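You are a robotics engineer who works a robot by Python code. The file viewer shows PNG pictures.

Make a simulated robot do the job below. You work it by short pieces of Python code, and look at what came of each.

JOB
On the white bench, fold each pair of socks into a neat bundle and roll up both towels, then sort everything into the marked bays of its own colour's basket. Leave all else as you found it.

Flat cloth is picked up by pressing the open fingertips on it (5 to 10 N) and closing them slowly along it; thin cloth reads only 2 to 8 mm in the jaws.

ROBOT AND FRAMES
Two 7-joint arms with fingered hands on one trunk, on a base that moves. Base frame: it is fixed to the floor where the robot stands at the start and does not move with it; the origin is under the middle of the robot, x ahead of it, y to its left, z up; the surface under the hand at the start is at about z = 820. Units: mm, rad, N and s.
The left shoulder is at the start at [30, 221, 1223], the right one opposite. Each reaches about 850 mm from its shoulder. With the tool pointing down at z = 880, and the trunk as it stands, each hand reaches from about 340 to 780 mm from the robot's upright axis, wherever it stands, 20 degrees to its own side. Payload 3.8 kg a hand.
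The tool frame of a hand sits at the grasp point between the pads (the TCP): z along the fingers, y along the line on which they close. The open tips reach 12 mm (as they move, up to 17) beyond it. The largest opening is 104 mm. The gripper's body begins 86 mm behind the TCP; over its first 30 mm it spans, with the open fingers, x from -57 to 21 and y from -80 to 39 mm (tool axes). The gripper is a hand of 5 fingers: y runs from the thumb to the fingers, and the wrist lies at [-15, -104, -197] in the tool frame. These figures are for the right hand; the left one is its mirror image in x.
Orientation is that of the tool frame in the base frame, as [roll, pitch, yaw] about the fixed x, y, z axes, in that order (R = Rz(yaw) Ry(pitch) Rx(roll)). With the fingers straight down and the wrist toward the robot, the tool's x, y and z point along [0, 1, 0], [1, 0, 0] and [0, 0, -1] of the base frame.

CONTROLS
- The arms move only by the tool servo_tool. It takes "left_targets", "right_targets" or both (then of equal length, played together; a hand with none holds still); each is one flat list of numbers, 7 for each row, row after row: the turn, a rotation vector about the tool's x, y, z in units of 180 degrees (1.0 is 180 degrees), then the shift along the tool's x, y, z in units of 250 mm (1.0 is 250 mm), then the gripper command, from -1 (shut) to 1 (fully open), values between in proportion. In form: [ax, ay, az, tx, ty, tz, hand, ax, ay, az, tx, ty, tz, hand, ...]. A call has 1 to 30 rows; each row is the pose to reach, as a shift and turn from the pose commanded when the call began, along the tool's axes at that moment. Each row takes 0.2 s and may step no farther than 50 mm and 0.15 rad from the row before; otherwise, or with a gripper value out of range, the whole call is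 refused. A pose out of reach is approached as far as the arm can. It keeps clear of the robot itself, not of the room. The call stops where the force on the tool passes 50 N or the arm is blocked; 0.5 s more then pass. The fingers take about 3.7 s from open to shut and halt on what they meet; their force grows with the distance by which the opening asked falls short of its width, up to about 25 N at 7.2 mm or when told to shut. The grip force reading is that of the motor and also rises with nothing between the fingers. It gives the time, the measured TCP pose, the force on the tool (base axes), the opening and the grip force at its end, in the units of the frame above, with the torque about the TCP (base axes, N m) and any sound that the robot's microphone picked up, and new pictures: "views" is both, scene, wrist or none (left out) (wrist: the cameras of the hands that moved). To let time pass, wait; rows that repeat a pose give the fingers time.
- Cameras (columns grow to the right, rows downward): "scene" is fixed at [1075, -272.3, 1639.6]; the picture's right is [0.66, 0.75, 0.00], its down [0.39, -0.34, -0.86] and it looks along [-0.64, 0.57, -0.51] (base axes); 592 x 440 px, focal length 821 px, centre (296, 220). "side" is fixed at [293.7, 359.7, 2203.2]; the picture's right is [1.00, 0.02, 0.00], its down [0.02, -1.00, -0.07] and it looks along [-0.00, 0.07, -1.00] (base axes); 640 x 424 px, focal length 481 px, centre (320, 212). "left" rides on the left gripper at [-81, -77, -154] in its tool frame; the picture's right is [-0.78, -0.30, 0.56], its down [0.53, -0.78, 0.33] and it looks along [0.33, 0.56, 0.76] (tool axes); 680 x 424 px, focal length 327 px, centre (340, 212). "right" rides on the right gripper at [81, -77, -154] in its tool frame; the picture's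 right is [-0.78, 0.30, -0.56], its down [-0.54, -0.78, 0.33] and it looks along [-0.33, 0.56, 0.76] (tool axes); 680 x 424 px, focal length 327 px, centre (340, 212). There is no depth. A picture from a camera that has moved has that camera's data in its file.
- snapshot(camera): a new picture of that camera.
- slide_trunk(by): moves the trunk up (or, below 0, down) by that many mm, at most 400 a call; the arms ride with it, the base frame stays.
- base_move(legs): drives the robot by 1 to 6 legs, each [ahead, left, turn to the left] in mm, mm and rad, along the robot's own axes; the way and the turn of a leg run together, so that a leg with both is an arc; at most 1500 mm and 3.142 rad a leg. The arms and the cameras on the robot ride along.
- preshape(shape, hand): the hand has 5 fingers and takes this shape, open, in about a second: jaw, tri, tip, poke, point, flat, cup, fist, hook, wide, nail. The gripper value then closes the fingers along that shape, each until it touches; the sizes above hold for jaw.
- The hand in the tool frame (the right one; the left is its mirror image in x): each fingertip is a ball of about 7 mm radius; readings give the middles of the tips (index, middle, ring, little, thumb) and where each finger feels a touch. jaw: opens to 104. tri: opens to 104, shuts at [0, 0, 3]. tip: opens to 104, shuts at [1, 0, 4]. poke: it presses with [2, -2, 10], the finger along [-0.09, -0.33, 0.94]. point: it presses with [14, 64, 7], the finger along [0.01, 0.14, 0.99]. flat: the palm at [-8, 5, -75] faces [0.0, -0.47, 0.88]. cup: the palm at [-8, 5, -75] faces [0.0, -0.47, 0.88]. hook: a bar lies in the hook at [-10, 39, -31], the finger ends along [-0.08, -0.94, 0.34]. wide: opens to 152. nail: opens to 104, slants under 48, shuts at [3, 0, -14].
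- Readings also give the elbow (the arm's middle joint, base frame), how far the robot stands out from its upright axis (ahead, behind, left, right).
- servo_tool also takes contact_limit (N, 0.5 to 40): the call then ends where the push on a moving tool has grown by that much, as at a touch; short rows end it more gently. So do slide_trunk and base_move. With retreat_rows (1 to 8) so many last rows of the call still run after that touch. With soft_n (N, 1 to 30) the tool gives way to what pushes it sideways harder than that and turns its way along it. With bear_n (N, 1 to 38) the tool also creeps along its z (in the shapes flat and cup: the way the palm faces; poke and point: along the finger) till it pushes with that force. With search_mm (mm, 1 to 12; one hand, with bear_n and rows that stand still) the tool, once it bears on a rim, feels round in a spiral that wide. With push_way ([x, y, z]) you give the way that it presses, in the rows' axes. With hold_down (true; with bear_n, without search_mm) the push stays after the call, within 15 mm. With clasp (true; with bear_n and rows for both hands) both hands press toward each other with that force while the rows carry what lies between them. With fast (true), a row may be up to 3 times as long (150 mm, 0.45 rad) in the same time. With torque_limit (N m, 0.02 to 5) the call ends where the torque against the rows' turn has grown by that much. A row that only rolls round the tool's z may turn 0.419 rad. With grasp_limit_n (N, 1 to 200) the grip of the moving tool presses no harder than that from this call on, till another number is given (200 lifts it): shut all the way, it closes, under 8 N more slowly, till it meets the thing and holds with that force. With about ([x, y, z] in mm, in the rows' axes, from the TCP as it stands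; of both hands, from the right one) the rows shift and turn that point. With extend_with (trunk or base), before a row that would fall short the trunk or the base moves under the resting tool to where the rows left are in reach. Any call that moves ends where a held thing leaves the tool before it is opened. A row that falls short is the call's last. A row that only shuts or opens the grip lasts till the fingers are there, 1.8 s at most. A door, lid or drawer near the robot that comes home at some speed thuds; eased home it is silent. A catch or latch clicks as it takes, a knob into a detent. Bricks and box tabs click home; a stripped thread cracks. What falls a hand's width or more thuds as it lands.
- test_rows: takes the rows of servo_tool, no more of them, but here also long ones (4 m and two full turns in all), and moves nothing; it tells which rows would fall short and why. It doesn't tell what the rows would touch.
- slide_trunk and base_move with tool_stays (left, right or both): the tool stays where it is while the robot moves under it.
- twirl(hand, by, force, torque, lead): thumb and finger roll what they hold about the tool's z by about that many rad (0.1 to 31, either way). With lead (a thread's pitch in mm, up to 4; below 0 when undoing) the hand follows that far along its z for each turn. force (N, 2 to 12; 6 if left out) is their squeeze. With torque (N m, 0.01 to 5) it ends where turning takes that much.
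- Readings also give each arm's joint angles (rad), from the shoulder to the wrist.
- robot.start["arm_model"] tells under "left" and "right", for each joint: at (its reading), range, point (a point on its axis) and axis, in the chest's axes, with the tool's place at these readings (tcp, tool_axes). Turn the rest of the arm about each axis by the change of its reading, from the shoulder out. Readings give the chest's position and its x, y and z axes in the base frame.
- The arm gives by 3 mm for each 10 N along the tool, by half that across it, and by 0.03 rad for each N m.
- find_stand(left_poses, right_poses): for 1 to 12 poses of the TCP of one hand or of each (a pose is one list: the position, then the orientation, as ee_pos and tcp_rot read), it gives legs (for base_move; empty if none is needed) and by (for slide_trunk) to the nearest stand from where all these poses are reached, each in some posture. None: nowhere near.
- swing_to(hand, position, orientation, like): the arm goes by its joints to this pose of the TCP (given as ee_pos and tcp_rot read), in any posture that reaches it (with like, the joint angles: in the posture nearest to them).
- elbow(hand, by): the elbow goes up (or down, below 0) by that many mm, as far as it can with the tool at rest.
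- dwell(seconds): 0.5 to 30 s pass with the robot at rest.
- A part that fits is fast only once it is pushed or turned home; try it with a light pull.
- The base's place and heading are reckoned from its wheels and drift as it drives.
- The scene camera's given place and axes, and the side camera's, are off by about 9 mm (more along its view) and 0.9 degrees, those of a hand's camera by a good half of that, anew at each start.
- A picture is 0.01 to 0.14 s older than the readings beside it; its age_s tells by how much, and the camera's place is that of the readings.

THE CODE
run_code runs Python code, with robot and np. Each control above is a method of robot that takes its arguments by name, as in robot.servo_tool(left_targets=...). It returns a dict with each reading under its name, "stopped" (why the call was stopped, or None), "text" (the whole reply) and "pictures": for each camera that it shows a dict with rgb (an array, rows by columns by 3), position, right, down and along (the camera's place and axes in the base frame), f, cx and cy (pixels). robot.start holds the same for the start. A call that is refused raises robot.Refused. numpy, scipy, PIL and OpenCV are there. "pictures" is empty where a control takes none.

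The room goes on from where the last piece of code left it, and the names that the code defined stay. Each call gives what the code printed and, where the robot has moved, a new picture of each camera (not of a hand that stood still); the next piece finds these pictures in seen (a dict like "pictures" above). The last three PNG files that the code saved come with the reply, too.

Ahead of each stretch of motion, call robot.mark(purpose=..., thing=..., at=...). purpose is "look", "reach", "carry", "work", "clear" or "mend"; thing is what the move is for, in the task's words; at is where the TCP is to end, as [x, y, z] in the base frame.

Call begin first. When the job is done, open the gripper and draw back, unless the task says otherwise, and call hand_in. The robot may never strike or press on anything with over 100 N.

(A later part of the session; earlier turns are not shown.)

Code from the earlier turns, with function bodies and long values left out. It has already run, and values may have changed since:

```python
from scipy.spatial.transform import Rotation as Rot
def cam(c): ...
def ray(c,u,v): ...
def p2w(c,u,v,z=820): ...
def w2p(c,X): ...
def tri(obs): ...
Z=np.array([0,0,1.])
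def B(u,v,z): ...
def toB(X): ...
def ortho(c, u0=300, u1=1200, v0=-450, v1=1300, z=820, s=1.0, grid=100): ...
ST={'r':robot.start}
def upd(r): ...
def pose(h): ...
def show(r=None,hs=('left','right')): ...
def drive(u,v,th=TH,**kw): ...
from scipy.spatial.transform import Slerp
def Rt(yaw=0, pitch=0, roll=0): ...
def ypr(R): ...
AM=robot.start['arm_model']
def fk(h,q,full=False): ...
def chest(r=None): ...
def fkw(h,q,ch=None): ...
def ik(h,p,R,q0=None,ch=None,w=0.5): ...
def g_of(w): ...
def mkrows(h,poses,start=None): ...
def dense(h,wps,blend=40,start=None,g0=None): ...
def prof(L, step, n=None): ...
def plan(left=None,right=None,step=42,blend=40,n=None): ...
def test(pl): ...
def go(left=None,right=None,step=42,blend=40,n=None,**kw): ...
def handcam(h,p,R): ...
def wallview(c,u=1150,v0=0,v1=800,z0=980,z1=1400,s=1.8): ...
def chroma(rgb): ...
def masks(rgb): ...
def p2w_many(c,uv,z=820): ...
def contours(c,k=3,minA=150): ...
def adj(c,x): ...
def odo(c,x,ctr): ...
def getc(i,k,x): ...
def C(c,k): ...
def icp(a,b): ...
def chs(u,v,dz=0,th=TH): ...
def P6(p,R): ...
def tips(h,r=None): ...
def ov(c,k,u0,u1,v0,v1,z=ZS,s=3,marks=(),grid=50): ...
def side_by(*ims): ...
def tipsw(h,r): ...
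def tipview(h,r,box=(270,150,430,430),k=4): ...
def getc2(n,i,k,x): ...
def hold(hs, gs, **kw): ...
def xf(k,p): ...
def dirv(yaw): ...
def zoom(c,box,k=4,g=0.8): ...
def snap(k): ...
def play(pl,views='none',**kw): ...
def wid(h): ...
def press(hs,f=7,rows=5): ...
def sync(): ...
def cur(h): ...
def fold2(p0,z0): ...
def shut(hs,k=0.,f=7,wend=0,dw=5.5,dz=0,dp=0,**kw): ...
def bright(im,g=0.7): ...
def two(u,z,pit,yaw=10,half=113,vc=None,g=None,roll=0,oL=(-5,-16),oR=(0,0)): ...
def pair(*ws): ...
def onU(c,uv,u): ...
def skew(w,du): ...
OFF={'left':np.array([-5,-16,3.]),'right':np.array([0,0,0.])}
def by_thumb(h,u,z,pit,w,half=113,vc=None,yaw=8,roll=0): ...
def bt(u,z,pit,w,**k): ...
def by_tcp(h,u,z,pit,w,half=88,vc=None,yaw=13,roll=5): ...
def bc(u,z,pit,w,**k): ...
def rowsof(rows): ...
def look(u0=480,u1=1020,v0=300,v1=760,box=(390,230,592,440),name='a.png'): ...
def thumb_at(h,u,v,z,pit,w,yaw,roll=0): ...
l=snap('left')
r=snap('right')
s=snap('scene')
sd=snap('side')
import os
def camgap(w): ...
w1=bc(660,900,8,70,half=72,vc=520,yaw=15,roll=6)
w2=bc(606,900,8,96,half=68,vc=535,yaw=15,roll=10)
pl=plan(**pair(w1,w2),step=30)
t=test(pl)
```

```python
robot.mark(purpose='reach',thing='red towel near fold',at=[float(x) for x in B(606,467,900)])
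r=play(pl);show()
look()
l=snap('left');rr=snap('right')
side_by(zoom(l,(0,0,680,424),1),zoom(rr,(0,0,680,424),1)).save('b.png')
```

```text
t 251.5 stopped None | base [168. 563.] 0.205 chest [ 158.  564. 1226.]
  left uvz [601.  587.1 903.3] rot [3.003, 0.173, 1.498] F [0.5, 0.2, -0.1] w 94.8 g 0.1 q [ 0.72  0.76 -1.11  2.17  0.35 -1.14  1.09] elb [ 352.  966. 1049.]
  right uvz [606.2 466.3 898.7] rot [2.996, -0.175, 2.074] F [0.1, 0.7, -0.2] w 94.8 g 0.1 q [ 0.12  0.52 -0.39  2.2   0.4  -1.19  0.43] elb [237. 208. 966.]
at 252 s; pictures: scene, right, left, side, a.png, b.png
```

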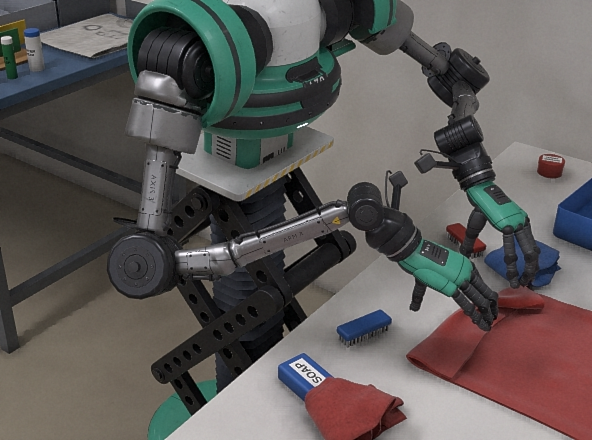

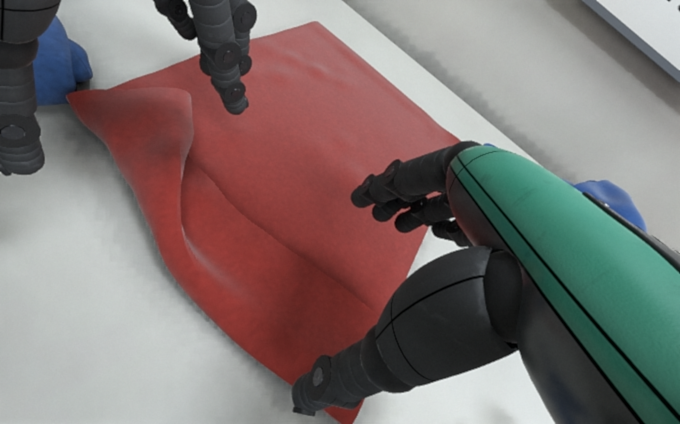

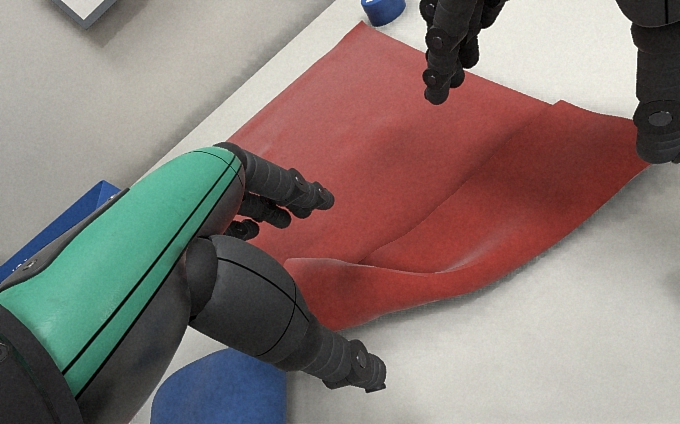

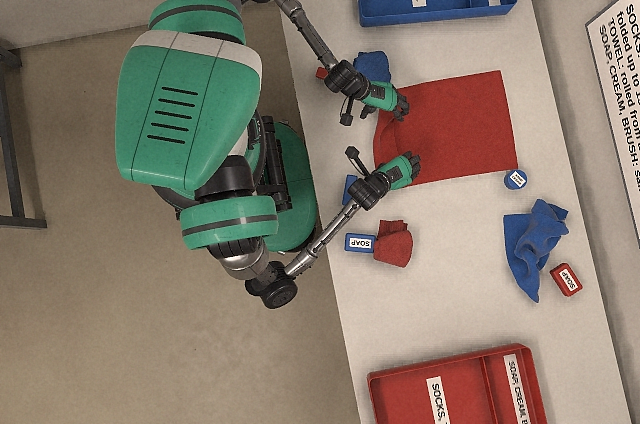

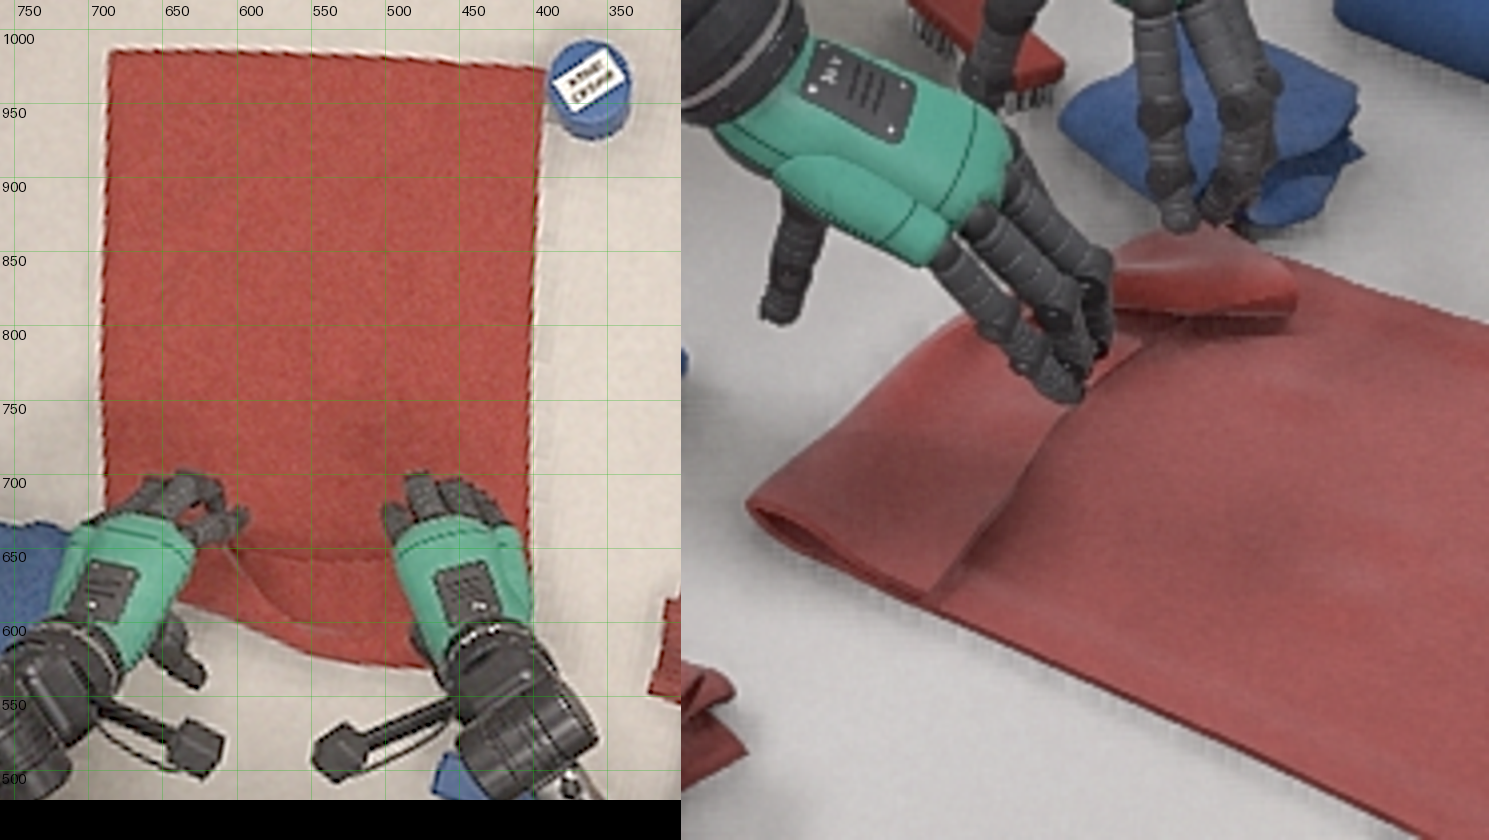

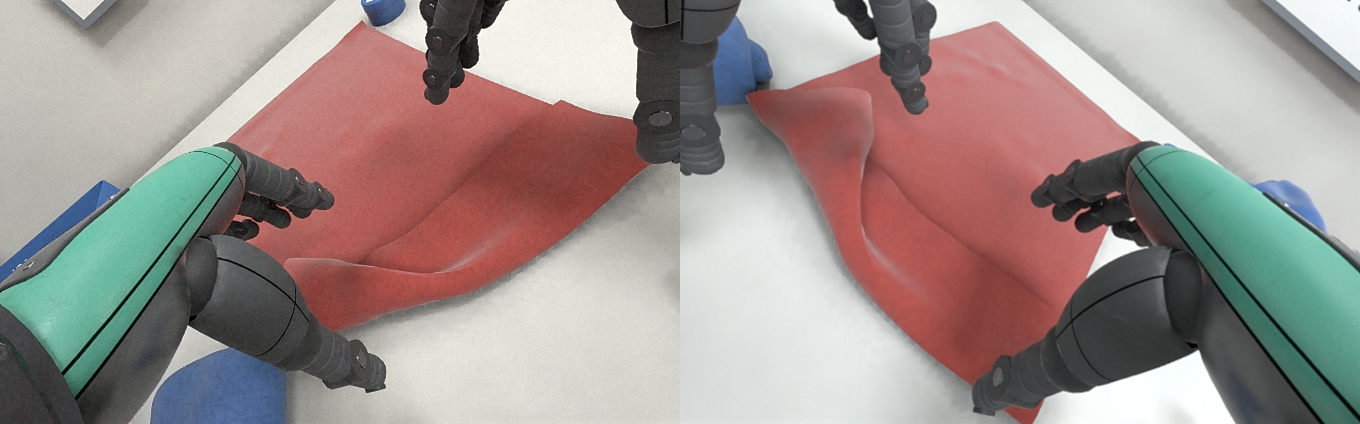

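```python
sc=snap('scene');sd=snap('side')
cl,cr,cs,cd=C(l,'left'),C(rr,'right'),C(sc,'scene'),C(sd,'side')
X,e=tri([(cr,190,93),(cl,286,260),(cs,544,304)]);print('apex',np.round(toB(X)),e)
print('root corner',np.round(toB(p2w(cr,68,96,828))))
print('right fold corner',np.round(toB(p2w(cr,352,421,828))),np.round(toB(p2w(cs,407,356,828))))
for px in [(110,148),(135,200),(165,258),(215,322),(290,385)]: print('near edge',np.round(toB(p2w(cr,*px,828))))
for px in [(195,160),(230,205),(300,255),(372,305)]: print('hem',np.round(toB(p2w(cr,*px,828))))
for px in [(358,262),(420,222),(480,165),(545,110)]: print('hemL',np.round(toB(p2w(cl,*px,832))))
X,e=tri([(cr,183,232),(cl,440,272)]);print('kink',np.round(toB(X)),e)
side_by(zoom(rr,(40,50,400,424),2),zoom(l,(240,80,660,360),2)).save('b.png')
side_by(bright(ov(rr,'right',520,740,380,720,z=830,s=2.2)),bright(ov(l,'left',520,740,380,720,z=834,s=2.2))).save('c.png')
```

```text
apex [685. 637. 849.] [[7.2, 5.6], [-7.6, 3.4], [-1.8, -0.1]]
root corner [626. 695. 828.]
right fold corner [574. 401. 828.] [563. 413. 828.]
near edge [615. 644. 828.]
near edge [597. 601. 828.]
near edge [580. 558. 828.]
near edge [569. 507. 828.]
near edge [567. 447. 828.]
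hem [652. 604. 828.]
hem [641. 558. 828.]
hem [645. 493. 828.]
hem [652. 423. 828.]
hemL [645. 582. 832.]
hemL [636. 523. 832.]
hemL [641. 458. 832.]
hemL [642. 391. 832.]
kink [571. 545. 888.] [[-3.3, 3.3], [-2.8, -3.1]]
at 252 s; pictures: b.png, c.png
```

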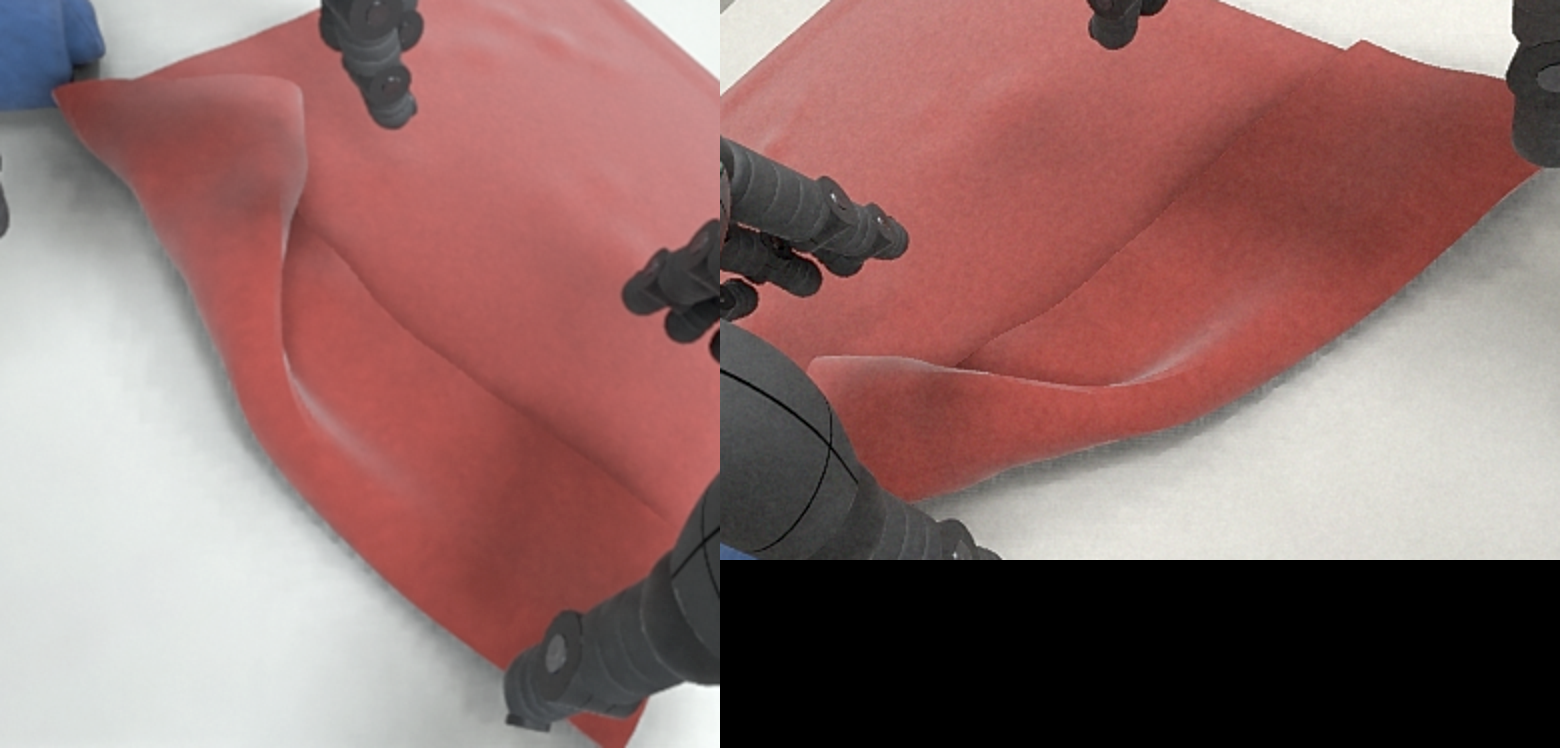

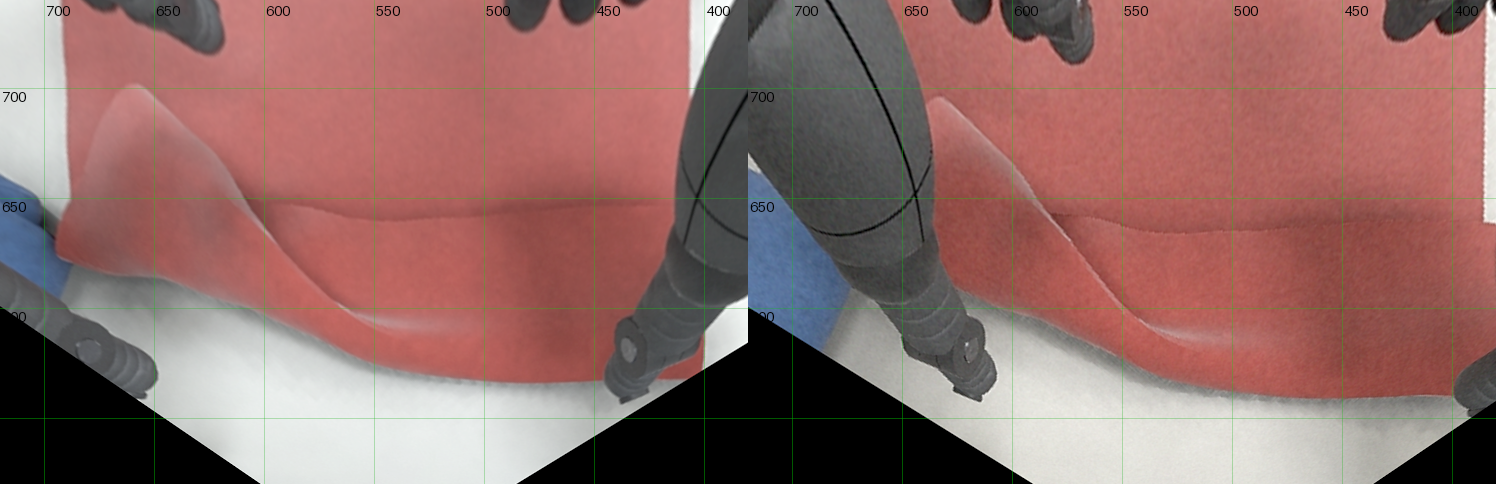

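```python
print(ST['r']['right_fingertips'],ST['r']['left_fingertips'])
def tipm(h,w):
    s=1 if h=='right' else -1;y=w/2+7.3;f=w/104
    return np.array([[6*s,y,4-f],[-11*s,y,4],[-27.5*s,y+1,0],[-42.5*s,y+3-5*f,-12-7*f],[0,-y-.7,3-f]])
def tipsof(h,wp,off=True):
    p,R,g=wp;w=(g+1)*52
    return np.round(toB(p+tipm(h,w)@R.T)-(np.array(OFF[h]) if off else 0),1)
print(g_of(52),g_of(104),g_of(0))
def by_fing(h,u,v,z,pit,w,yaw=15,roll=10):
    # u: middle fingertip, v: TCP, z: lowest fingertip centre
    s=1 if h=='left' else -1;R=Rt(-s*yaw,pit,-s*roll);T=toB(tipm(h,w)@R.T)
    return (B(u-T[1,0],v,z-T[:4,2].min())+B(*OFF[h]),R,g_of(w))
L1=by_fing('left',682,603,834.3,2,96);R1=by_fing('right',662,465,834.3,2,96)
L2=by_fing('left',600,607,834.3,3,28);R2=by_fing('right',597,463,834.3,3,28)
for h,w in(('left',L1),('right',R1),('left',L2),('right',R2)): print(h,tipsof(h,w).tolist())
print(camgap((L1,R1)),camgap((L2,R2)))
up=lambda w,dz:(w[0]+Z*dz,w[1],w[2])
pl=plan(left=[up(L1,40),L1],right=[up(R1,40),R1],step=28,blend=15)
print(test(pl)['text'][:50])
for h,w in(('left',L2),('right',R2)): print(ik(h,w[0],w[1]))
print(AM['right']['range'])
```

```text
[[6.1, 54.8, 4.0], [-10.4, 54.1, 3.6], [-27.5, 55.8, -0.4], [-42.8, 54.0, -18.1], [0.6, -56.0, 2.6]] [[-5.2, 50.5, 5.2], [11.1, 55.7, 4.6], [27.4, 55.0, 1.1], [43.1, 49.8, -15.7], [0.8, -55.5, 3.5]]
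0.0 1.0 -1.0
left [[677.6, 582.5, 838.2], [682.0, 598.4, 834.3], [687.3, 614.6, 835.4], [688.9, 632.7, 850.9], [571.7, 617.1, 834.2]]
right [[657.6, 485.5, 838.2], [662.0, 469.6, 834.3], [667.3, 453.4, 835.4], [668.9, 435.3, 850.9], [551.7, 450.9, 834.2]]
left [[595.5, 595.1, 837.5], [600.0, 611.2, 834.3], [605.3, 627.3, 835.4], [609.8, 643.9, 846.5], [555.3, 612.2, 835.2]]
right [[592.5, 474.9, 837.5], [597.0, 458.8, 834.3], [602.3, 442.7, 835.4], [606.8, 426.1, 846.5], [552.3, 457.8, 835.2]]
[15. 62.  5.] [-2. 70.  5.]
TEST 4 rows: every row is in reach
left fingertips at the last pose, as now bent (base frame): [[536.0, 694.0, 840.0], [541.0, 711.0, 838.0], [542.0, 728.0, 838.0], [537.0, 746.0, 852.0], [430.0, 707.0, 837.0]]
right fingertips at the last pose, as now bent (base frame): [[542.0, 612.0, 836.0], [549.0, 597.0, 834.0], [558.0, 582.0, 835.0], [564.0, 565.0, 850.0], [445.0, 556.0, 833.0]]
every row is in reach
left fingertips at the last 
(array([ 0.63634019,  0.76441597, -1.16962091,  2.12072597,  0.29585029,
       -1.09013506,  1.1106522 ]), np.float64(0.00025805041641667524))
(array([ 0.00969384,  0.53229635, -0.42751865,  2.15905182,  0.35211728,
       -1.1243247 ,  0.43903844]), np.float64(0.00028266650995081735))
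[[-1.15192, 2.96706], [-0.40143, 2.56563], [-2.56563, 2.56563], [0.03491, 2.51327], [-2.86234, 2.86234], [-2.00713, 2.00713], [-3.00197, 3.00197]]
at 252 s; pictures: scene, side
```

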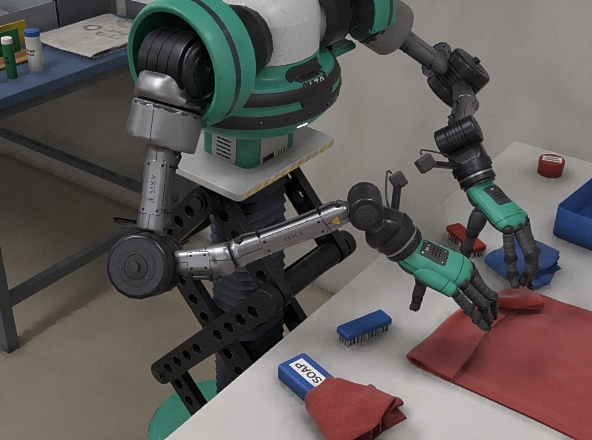

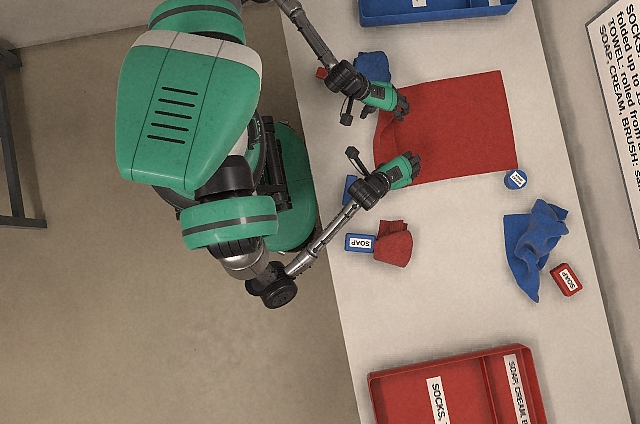

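```python
up=lambda w,dz:(w[0]+Z*dz,w[1],w[2])
L1=by_fing('left',691,597,834.8,2,96);R1=by_fing('right',662,465,834.3,2,96)
L2=by_fing('left',600,605,834.8,3,28);R2=by_fing('right',597,463,834.3,3,28)
robot.mark(purpose='reach',thing='red towel near fold',at=[float(x) for x in R1[0]])
r=go(left=[up(L1,40),L1],right=[up(R1,40),R1],step=28,blend=15);show()
l0=snap('left');r0=snap('right')
robot.mark(purpose='work',thing='red towel: tuck the hem in',at=[float(x) for x in R2[0]])
def lin(h,a,b,n):
    sl=Slerp([0,1],Rot.from_matrix(np.array([a[1],b[1]])))
    return [(a[0]+(b[0]-a[0])*f,sl(f).as_matrix(),a[2]+(b[2]-a[2])*f) for f in np.arange(1,n+1)/n]
r=play({'left':lin('left',L1,L2,13),'right':lin('right',R1,R2,13)});show()
def wr(name='b.png'):
    global l,rr
    l=snap('left');rr=snap('right')
    side_by(zoom(l,(0,0,680,424),1),zoom(rr,(0,0,680,424),1)).save(name)
look();wr()
print(tips('left'),tips('right'))
```

```text
t 252.9 stopped None | base [168. 563.] 0.205 chest [ 158.  564. 1226.]
  left uvz [630.5 581.  842.3] rot [3.103, 0.178, 1.513] F [0.2, -0.2, 0.0] w 94.8 g 0.1 q [ 0.75  0.65 -1.16  1.91  0.42 -1.04  1.01] elb [ 366.  940. 1038.]
  right uvz [605.5 465.2 837.2] rot [3.104, -0.177, 2.047] F [0.1, 0.5, -0.1] w 94.8 g 0.0 q [ 0.12  0.49 -0.44  2.05  0.4  -1.15  0.41] elb [236. 217. 962.]
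t 255.9 stopped None | base [168. 563.] 0.205 chest [ 158.  564. 1226.]
  left uvz [571.1 589.1 842.9] rot [3.095, 0.171, 1.505] F [0.6, -0.5, 0.2] w 24.6 g 9.3 q [ 0.64  0.75 -1.17  2.12  0.3  -1.1   1.1 ] elb [ 335.  964. 1036.]
  right uvz [573.1 462.9 839. ] rot [3.092, -0.175, 2.049] F [0.4, 1.1, 0.4] w 17.2 g 2.0 q [ 0.01  0.53 -0.43  2.16  0.35 -1.13  0.44] elb [207. 205. 965.]
[[582.77394239 579.1476219  842.32441722]
 [590.114292   594.89887305 840.00119645]
 [593.87301702 610.08272968 837.68333446]
 [599.95259814 626.60561107 848.83694751]
 [564.96065753 590.04907648 843.24374886]] [[585.13780536 472.73993939 837.88074698]
 [591.0696287  457.54169413 833.16515445]
 [592.56775078 440.28135231 834.77333065]
 [597.55008507 424.12813139 843.60677838]
 [563.10478259 461.44053455 837.18839016]]
at 257 s; pictures: scene, right, left, side, a.png, b.png
```

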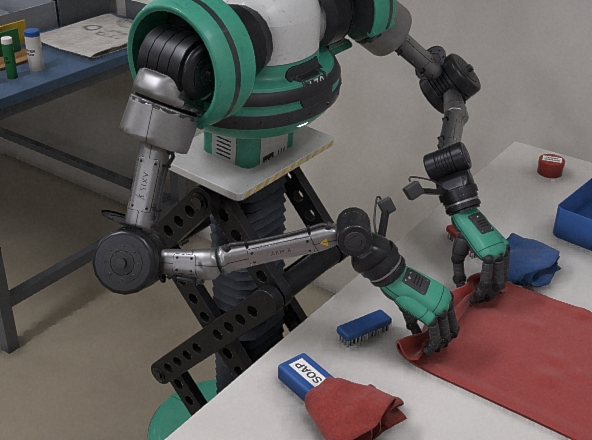

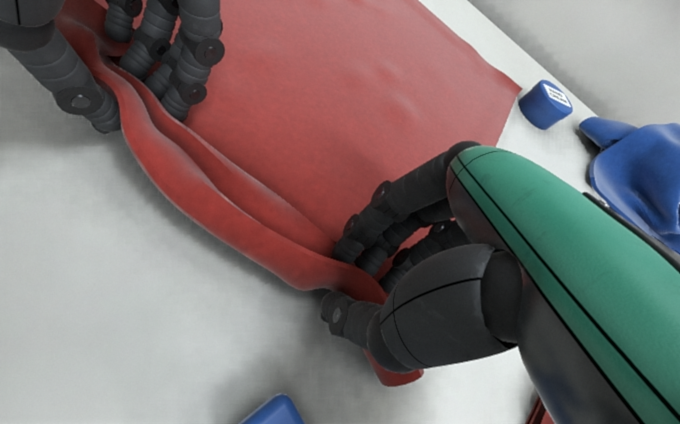

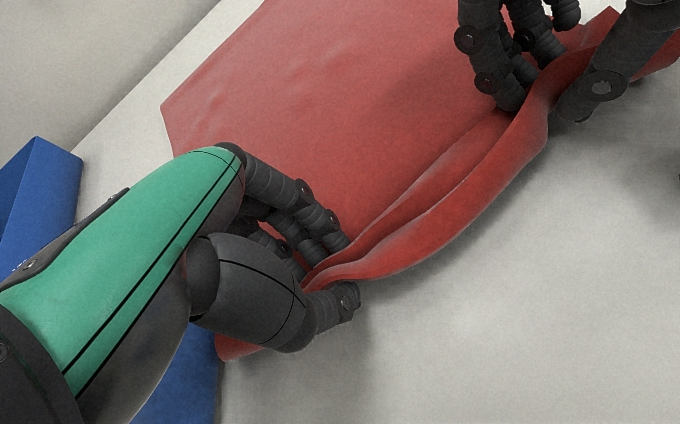

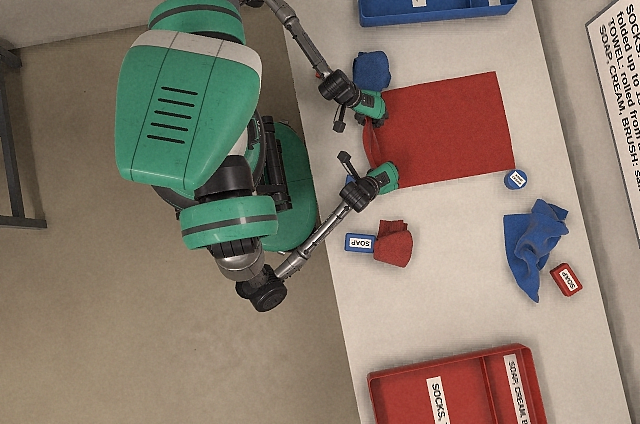

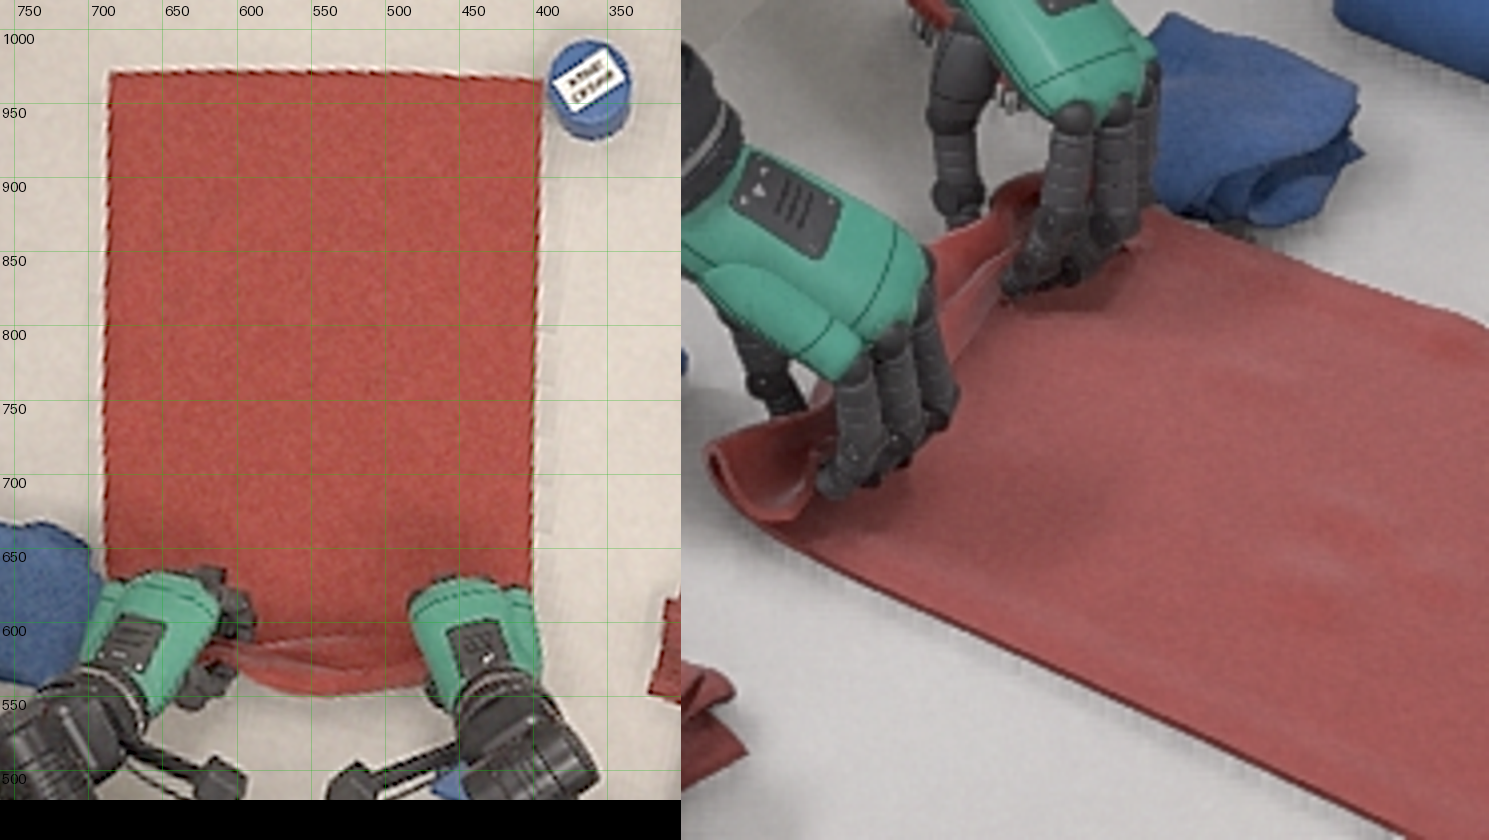

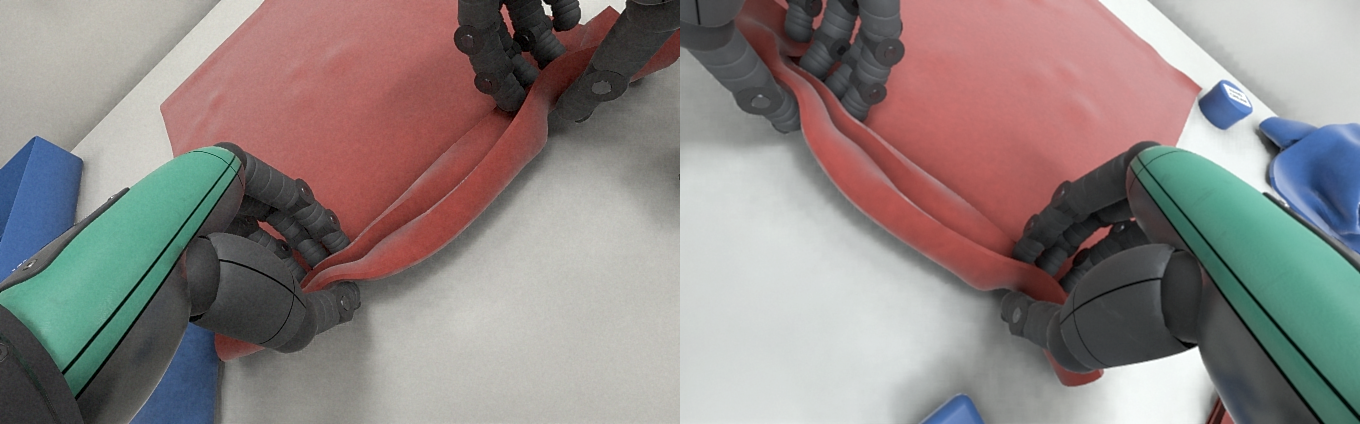

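```python
def hp(h,u,v,z,pit,w,yaw,roll):
    s=1 if h=='left' else -1
    return (B(u,v,z)+B(*OFF[h]),Rt(-s*yaw,pit,-s*roll),g_of(w))
def hb(u,z,pit,w,yaw,roll,vl=605,vr=463): return (hp('left',u,vl,z,pit,w,yaw,roll),hp('right',u,vr,z,pit,w,yaw,roll))
W=[hb(577,843,0,6,14,10),hb(586,852,-16,4,7,13,606,462),hb(602,856,-32,4,0,15,607,461),hb(616,852,-38,4,-3,16,608,460)]
for w in W: print(camgap(w),tipsof('right',(w[1][0],w[1][1],g_of(16))).tolist())
pl=plan(**pair(*W),step=30,blend=15)
print(len(pl['left']),[camgap((a,b))[1] for a,b in zip(pl['left'],pl['right'])])
print(test(pl)['text'][:50])
for i,h in enumerate(('left','right')): print(np.round(ik(h,W[-1][i][0],W[-1][i][1])[0],2))
```

```text
[-5. 60.  5.] [[590.3, 473.1, 840.3], [594.3, 456.9, 837.2], [599.4, 440.7, 838.2], [604.7, 424.4, 848.5], [561.4, 459.6, 840.2]]
[-5. 47.  5.] [[599.1, 470.4, 845.5], [600.1, 453.8, 841.7], [603.1, 437.1, 841.6], [609.0, 420.1, 850.2], [569.9, 460.7, 853.7]]
[-5. 53.  5.] [[613.8, 467.8, 846.1], [611.4, 451.4, 842.2], [612.1, 434.4, 841.3], [617.7, 416.6, 848.1], [587.0, 461.7, 862.1]]
[-5. 66.  5.] [[627.1, 466.3, 841.0], [623.3, 450.1, 837.2], [622.8, 433.2, 836.0], [628.0, 414.9, 841.9], [601.8, 461.5, 859.7]]
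11 [np.float64(62.0), np.float64(56.0), np.float64(52.0), np.float64(49.0), np.float64(47.0), np.float64(47.0), np.float64(48.0), np.float64(50.0), np.float64(54.0), np.float64(62.0), np.float64(66.0)]
TEST 11 rows: every row is in reach
left fingertips at the last pose, as now bent (base frame): [[485.0, 702.0, 846.0], [479.0, 718.0, 841.0], [471.0, 733.0, 843.0], [472.0, 751.0, 849.0], [460.0, 702.0, 863.0]]
right fingertips at the last pose, as now bent (base frame): [[516.0, 587.0, 841.0], [516.0, 570.0, 836.0], [515.0, 552.0, 838.0], [524.0, 536.0, 843.0], [494.0, 577.0, 857.0]]
every row is in reach
left fingertips at the last 
[ 0.82  0.45 -0.93  1.56  0.98 -1.55  1.06]
[ 0.52  0.25 -0.39  1.58  0.61 -1.8   0.67]
at 257 s; pictures: scene, side
```

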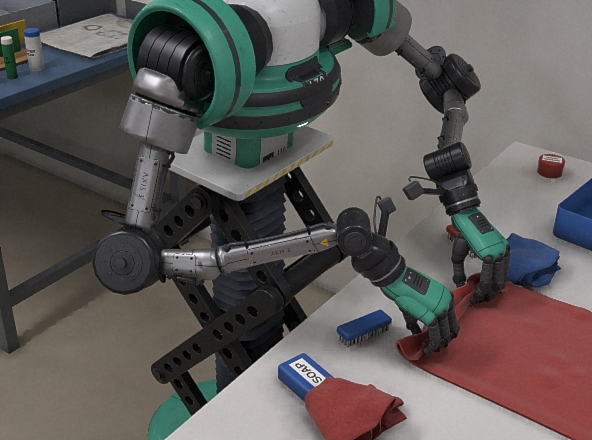

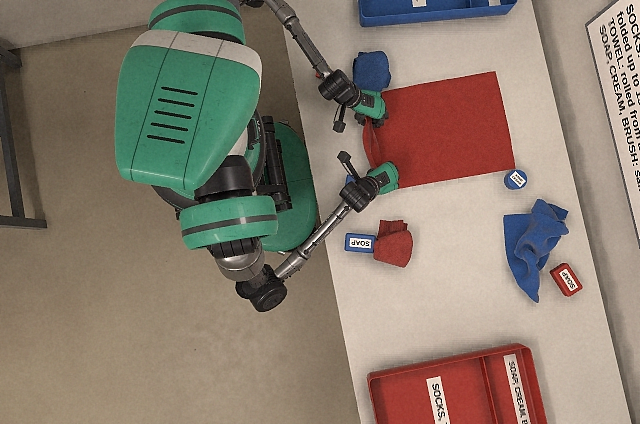

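```python
W=[hb(577,843,0,0,14,12),hb(586,852,-16,0,7,15,606,462),hb(602,856,-32,0,0,17,607,461),hb(614,852,-38,0,-3,17,608,460)]
print([camgap(w)[1] for w in W])
robot.mark(purpose='work',thing='red towel: first turn of the roll',at=[float(x) for x in W[-1][1][0]])
r=hold(('left','right'),[g_of(14),g_of(7),g_of(0)]);show()
r=go(**pair(*W),step=30,blend=15);show()
look();wr()
print(tips('left'),tips('right'))
```

```text
[np.float64(72.0), np.float64(58.0), np.float64(65.0), np.float64(72.0)]
t 258.4 stopped None | base [168. 563.] 0.205 chest [ 158.  564. 1226.]
  left uvz [571.4 588.9 843. ] rot [3.095, 0.171, 1.505] F [0.8, -0.4, 0.4] w 7.6 g 24.7 q [ 0.64  0.75 -1.17  2.11  0.3  -1.1   1.1 ] elb [ 337.  964. 1036.]
  right uvz [573.2 463.1 839. ] rot [3.092, -0.174, 2.051] F [0.4, 1.4, 0.4] w 7.6 g 25.2 q [ 0.01  0.53 -0.43  2.16  0.35 -1.13  0.44] elb [207. 205. 965.]
t 261.2 stopped None | base [168. 563.] 0.205 chest [ 158.  564. 1226.]
  left uvz [608.3 591.7 856.5] rot [-2.459, 0.237, 2.019] F [0.8, -2.0, -0.1] w 0.0 g 25.0 q [ 0.85  0.48 -0.99  1.58  1.03 -1.5   1.09] elb [ 402.  898. 1045.]
  right uvz [613.8 461.2 850.6] rot [-2.458, -0.236, 1.545] F [-0.4, 2.9, 0.5] w 6.2 g 25.2 q [ 0.51  0.26 -0.38  1.6   0.63 -1.79  0.68] elb [342. 276. 978.]
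[[615.44582709 580.66215647 850.30233505]
 [610.16837509 601.10265198 846.12206669]
 [603.09383295 617.50092879 849.15643172]
 [608.2886937  636.03934673 853.92617826]
 [600.92440217 588.55410447 861.31393689]] [[621.44161356 468.29242154 843.50018116]
 [617.20994528 451.45376543 838.28264877]
 [611.39799915 434.18662934 840.18193638]
 [616.24495364 416.70687458 845.8445511 ]
 [607.63221831 461.45892453 852.89613356]]
at 261 s; pictures: scene, right, left, side, a.png, b.png
```

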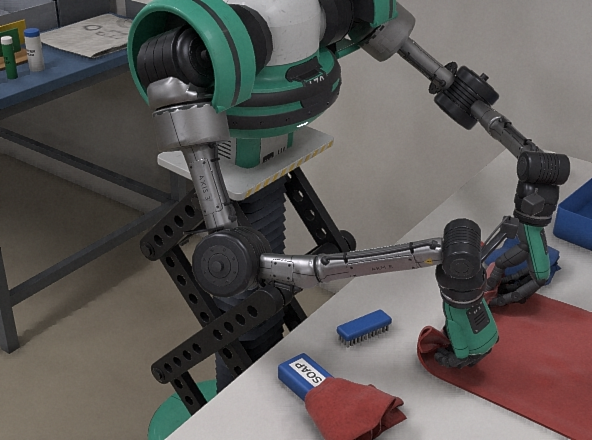

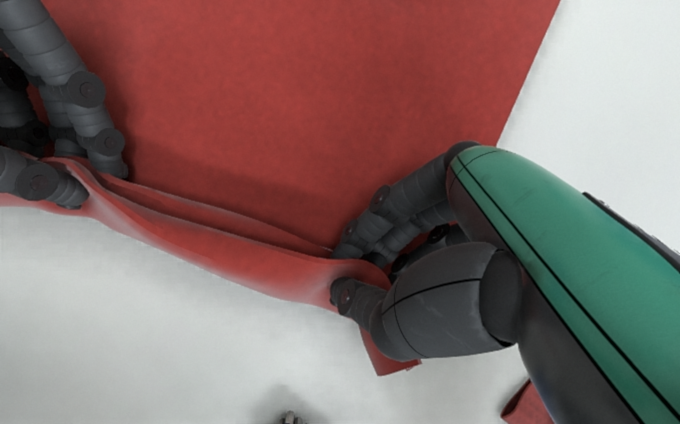

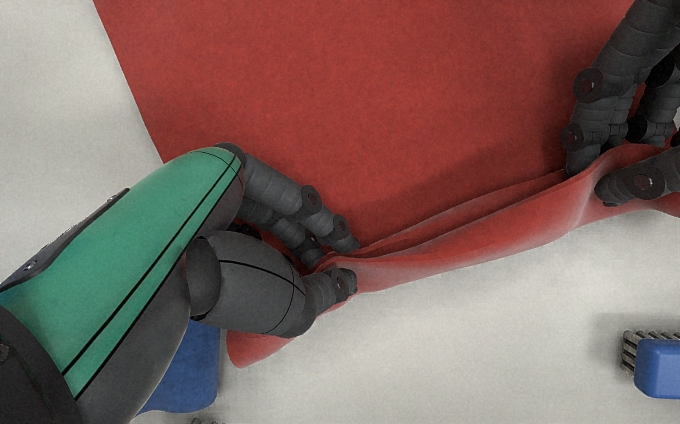

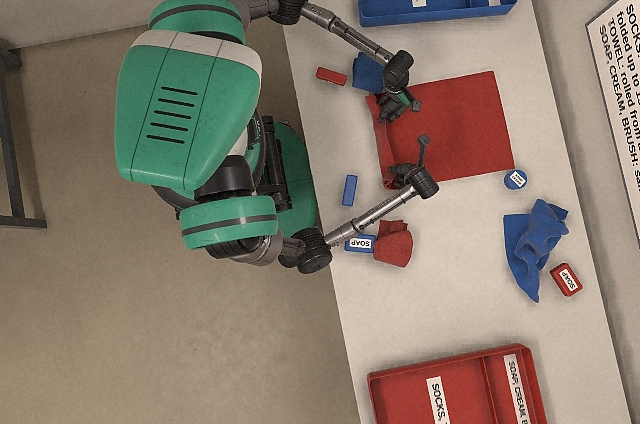

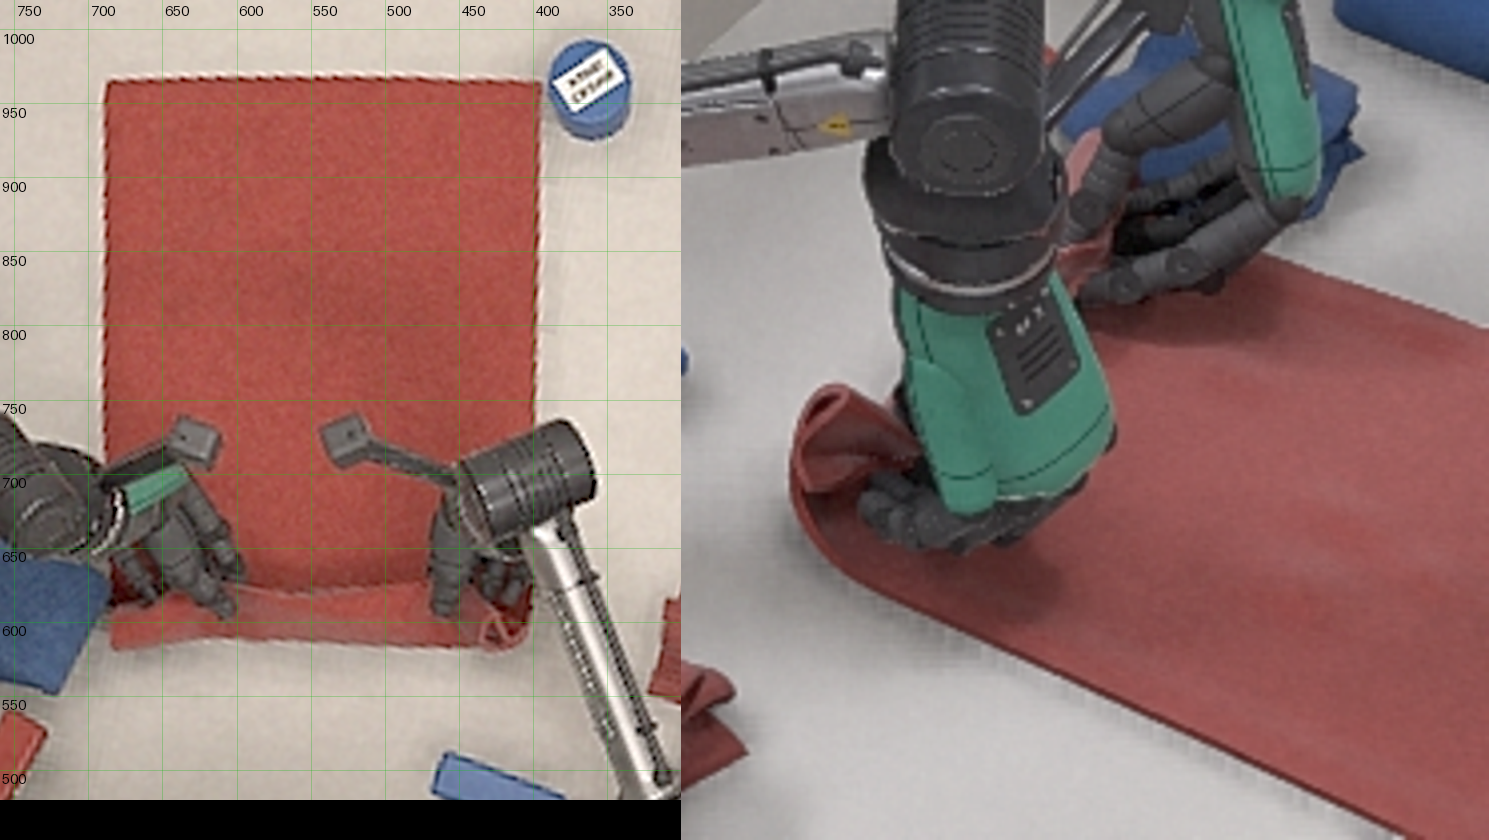

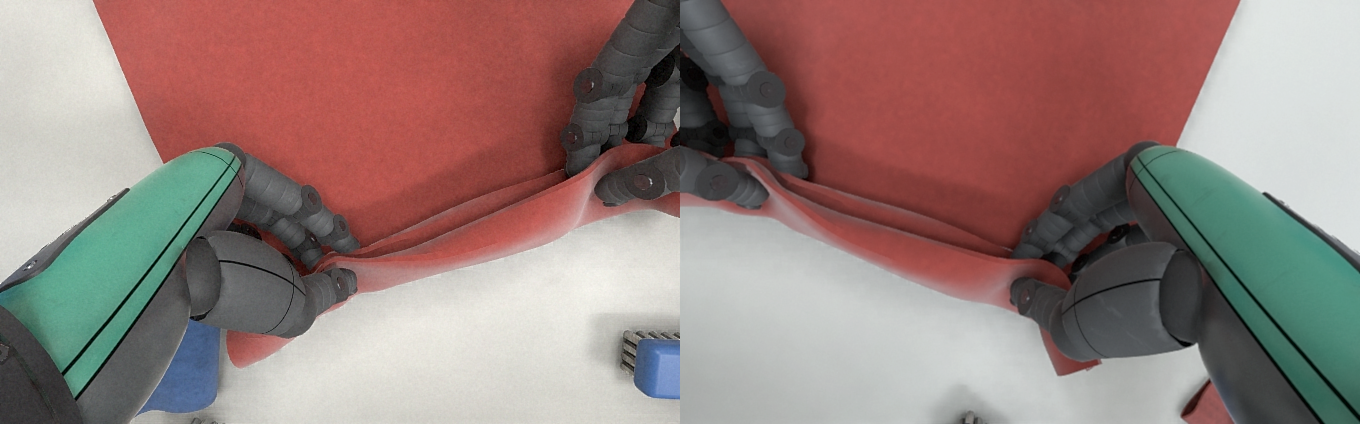

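```python
def tb(u,z,pit,w,yaw,roll,vl=605,vr=461):
    return (thumb_at('left',u,vl,z,pit,w,-yaw,-roll),thumb_at('right',u,vr,z,pit,w,yaw,roll))
rows=[tb(608,855,-38,10,-3,17),tb(611,856,-36,15.5,-2,17),tb(615,856,-31,21,0,17),tb(620,855,-26,26.5,2,16.5),tb(624,853,-21,32,4,16),tb(628,851,-16,37.5,6,15),tb(630,848,-12,43,8,14.5),tb(631,845,-9,48,9,14)]
for w in rows: print(camgap(w)[1],tipsof('right',w[1])[[1,2,4]].tolist())
robot.mark(purpose='work',thing='red towel: lay the first turn down',at=[float(x) for x in rows[-1][1][0]])
r=play(rowsof(rows));show()
look();wr()
print(tips('left'),tips('right'))
```

```text
71.0 [[624.4, 449.9, 836.4], [623.7, 433.0, 835.0], [607.7, 461.0, 855.4]]
69.0 [[632.7, 450.0, 834.8], [632.3, 433.1, 833.4], [610.7, 461.0, 856.4]]
65.0 [[643.5, 450.8, 834.0], [643.9, 433.8, 832.6], [614.7, 460.9, 856.4]]
60.0 [[655.7, 452.0, 833.2], [656.8, 435.0, 832.0], [619.7, 460.9, 855.4]]
57.0 [[666.9, 453.7, 832.5], [668.7, 436.8, 831.5], [623.6, 460.9, 853.5]]
53.0 [[678.0, 455.8, 832.9], [680.7, 439.0, 832.3], [627.6, 460.9, 851.5]]
54.0 [[686.7, 458.5, 832.3], [689.9, 441.8, 831.9], [629.6, 460.8, 848.5]]
53.0 [[693.3, 460.3, 831.6], [696.9, 443.7, 831.3], [630.6, 460.8, 845.5]]
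t 264.2 stopped None | base [168. 563.] 0.205 chest [ 158.  564. 1226.]
  left uvz [657.8 585.4 847.1] rot [-2.981, 0.243, 1.667] F [-0.5, 0.1, 1.0] w 46.9 g 0.0 q [ 0.83  0.56 -1.09  1.72  0.68 -1.15  0.97] elb [ 391.  918. 1045.]
  right uvz [663.5 464.7 841. ] rot [-2.974, -0.241, 1.899] F [-0.2, 0.7, 0.1] w 47.1 g 0.1 q [ 0.4   0.35 -0.44  1.74  0.5  -1.35  0.43] elb [312. 253. 970.]
[[686.61460249 574.02837485 839.09371453]
 [688.55722757 591.05009938 835.47334139]
 [691.75599162 607.93216115 836.02461172]
 [698.11171608 624.58040371 842.48764402]
 [625.56277846 589.19477066 849.47038168]] [[692.3177425  475.67126125 833.88415411]
 [694.06914632 460.49915438 829.82585918]
 [697.23078405 442.04271274 829.23950687]
 [703.18607514 426.27372163 836.31364478]
 [631.95137107 460.19703939 843.55832891]]
at 264 s; pictures: scene, right, left, side, a.png, b.png
```

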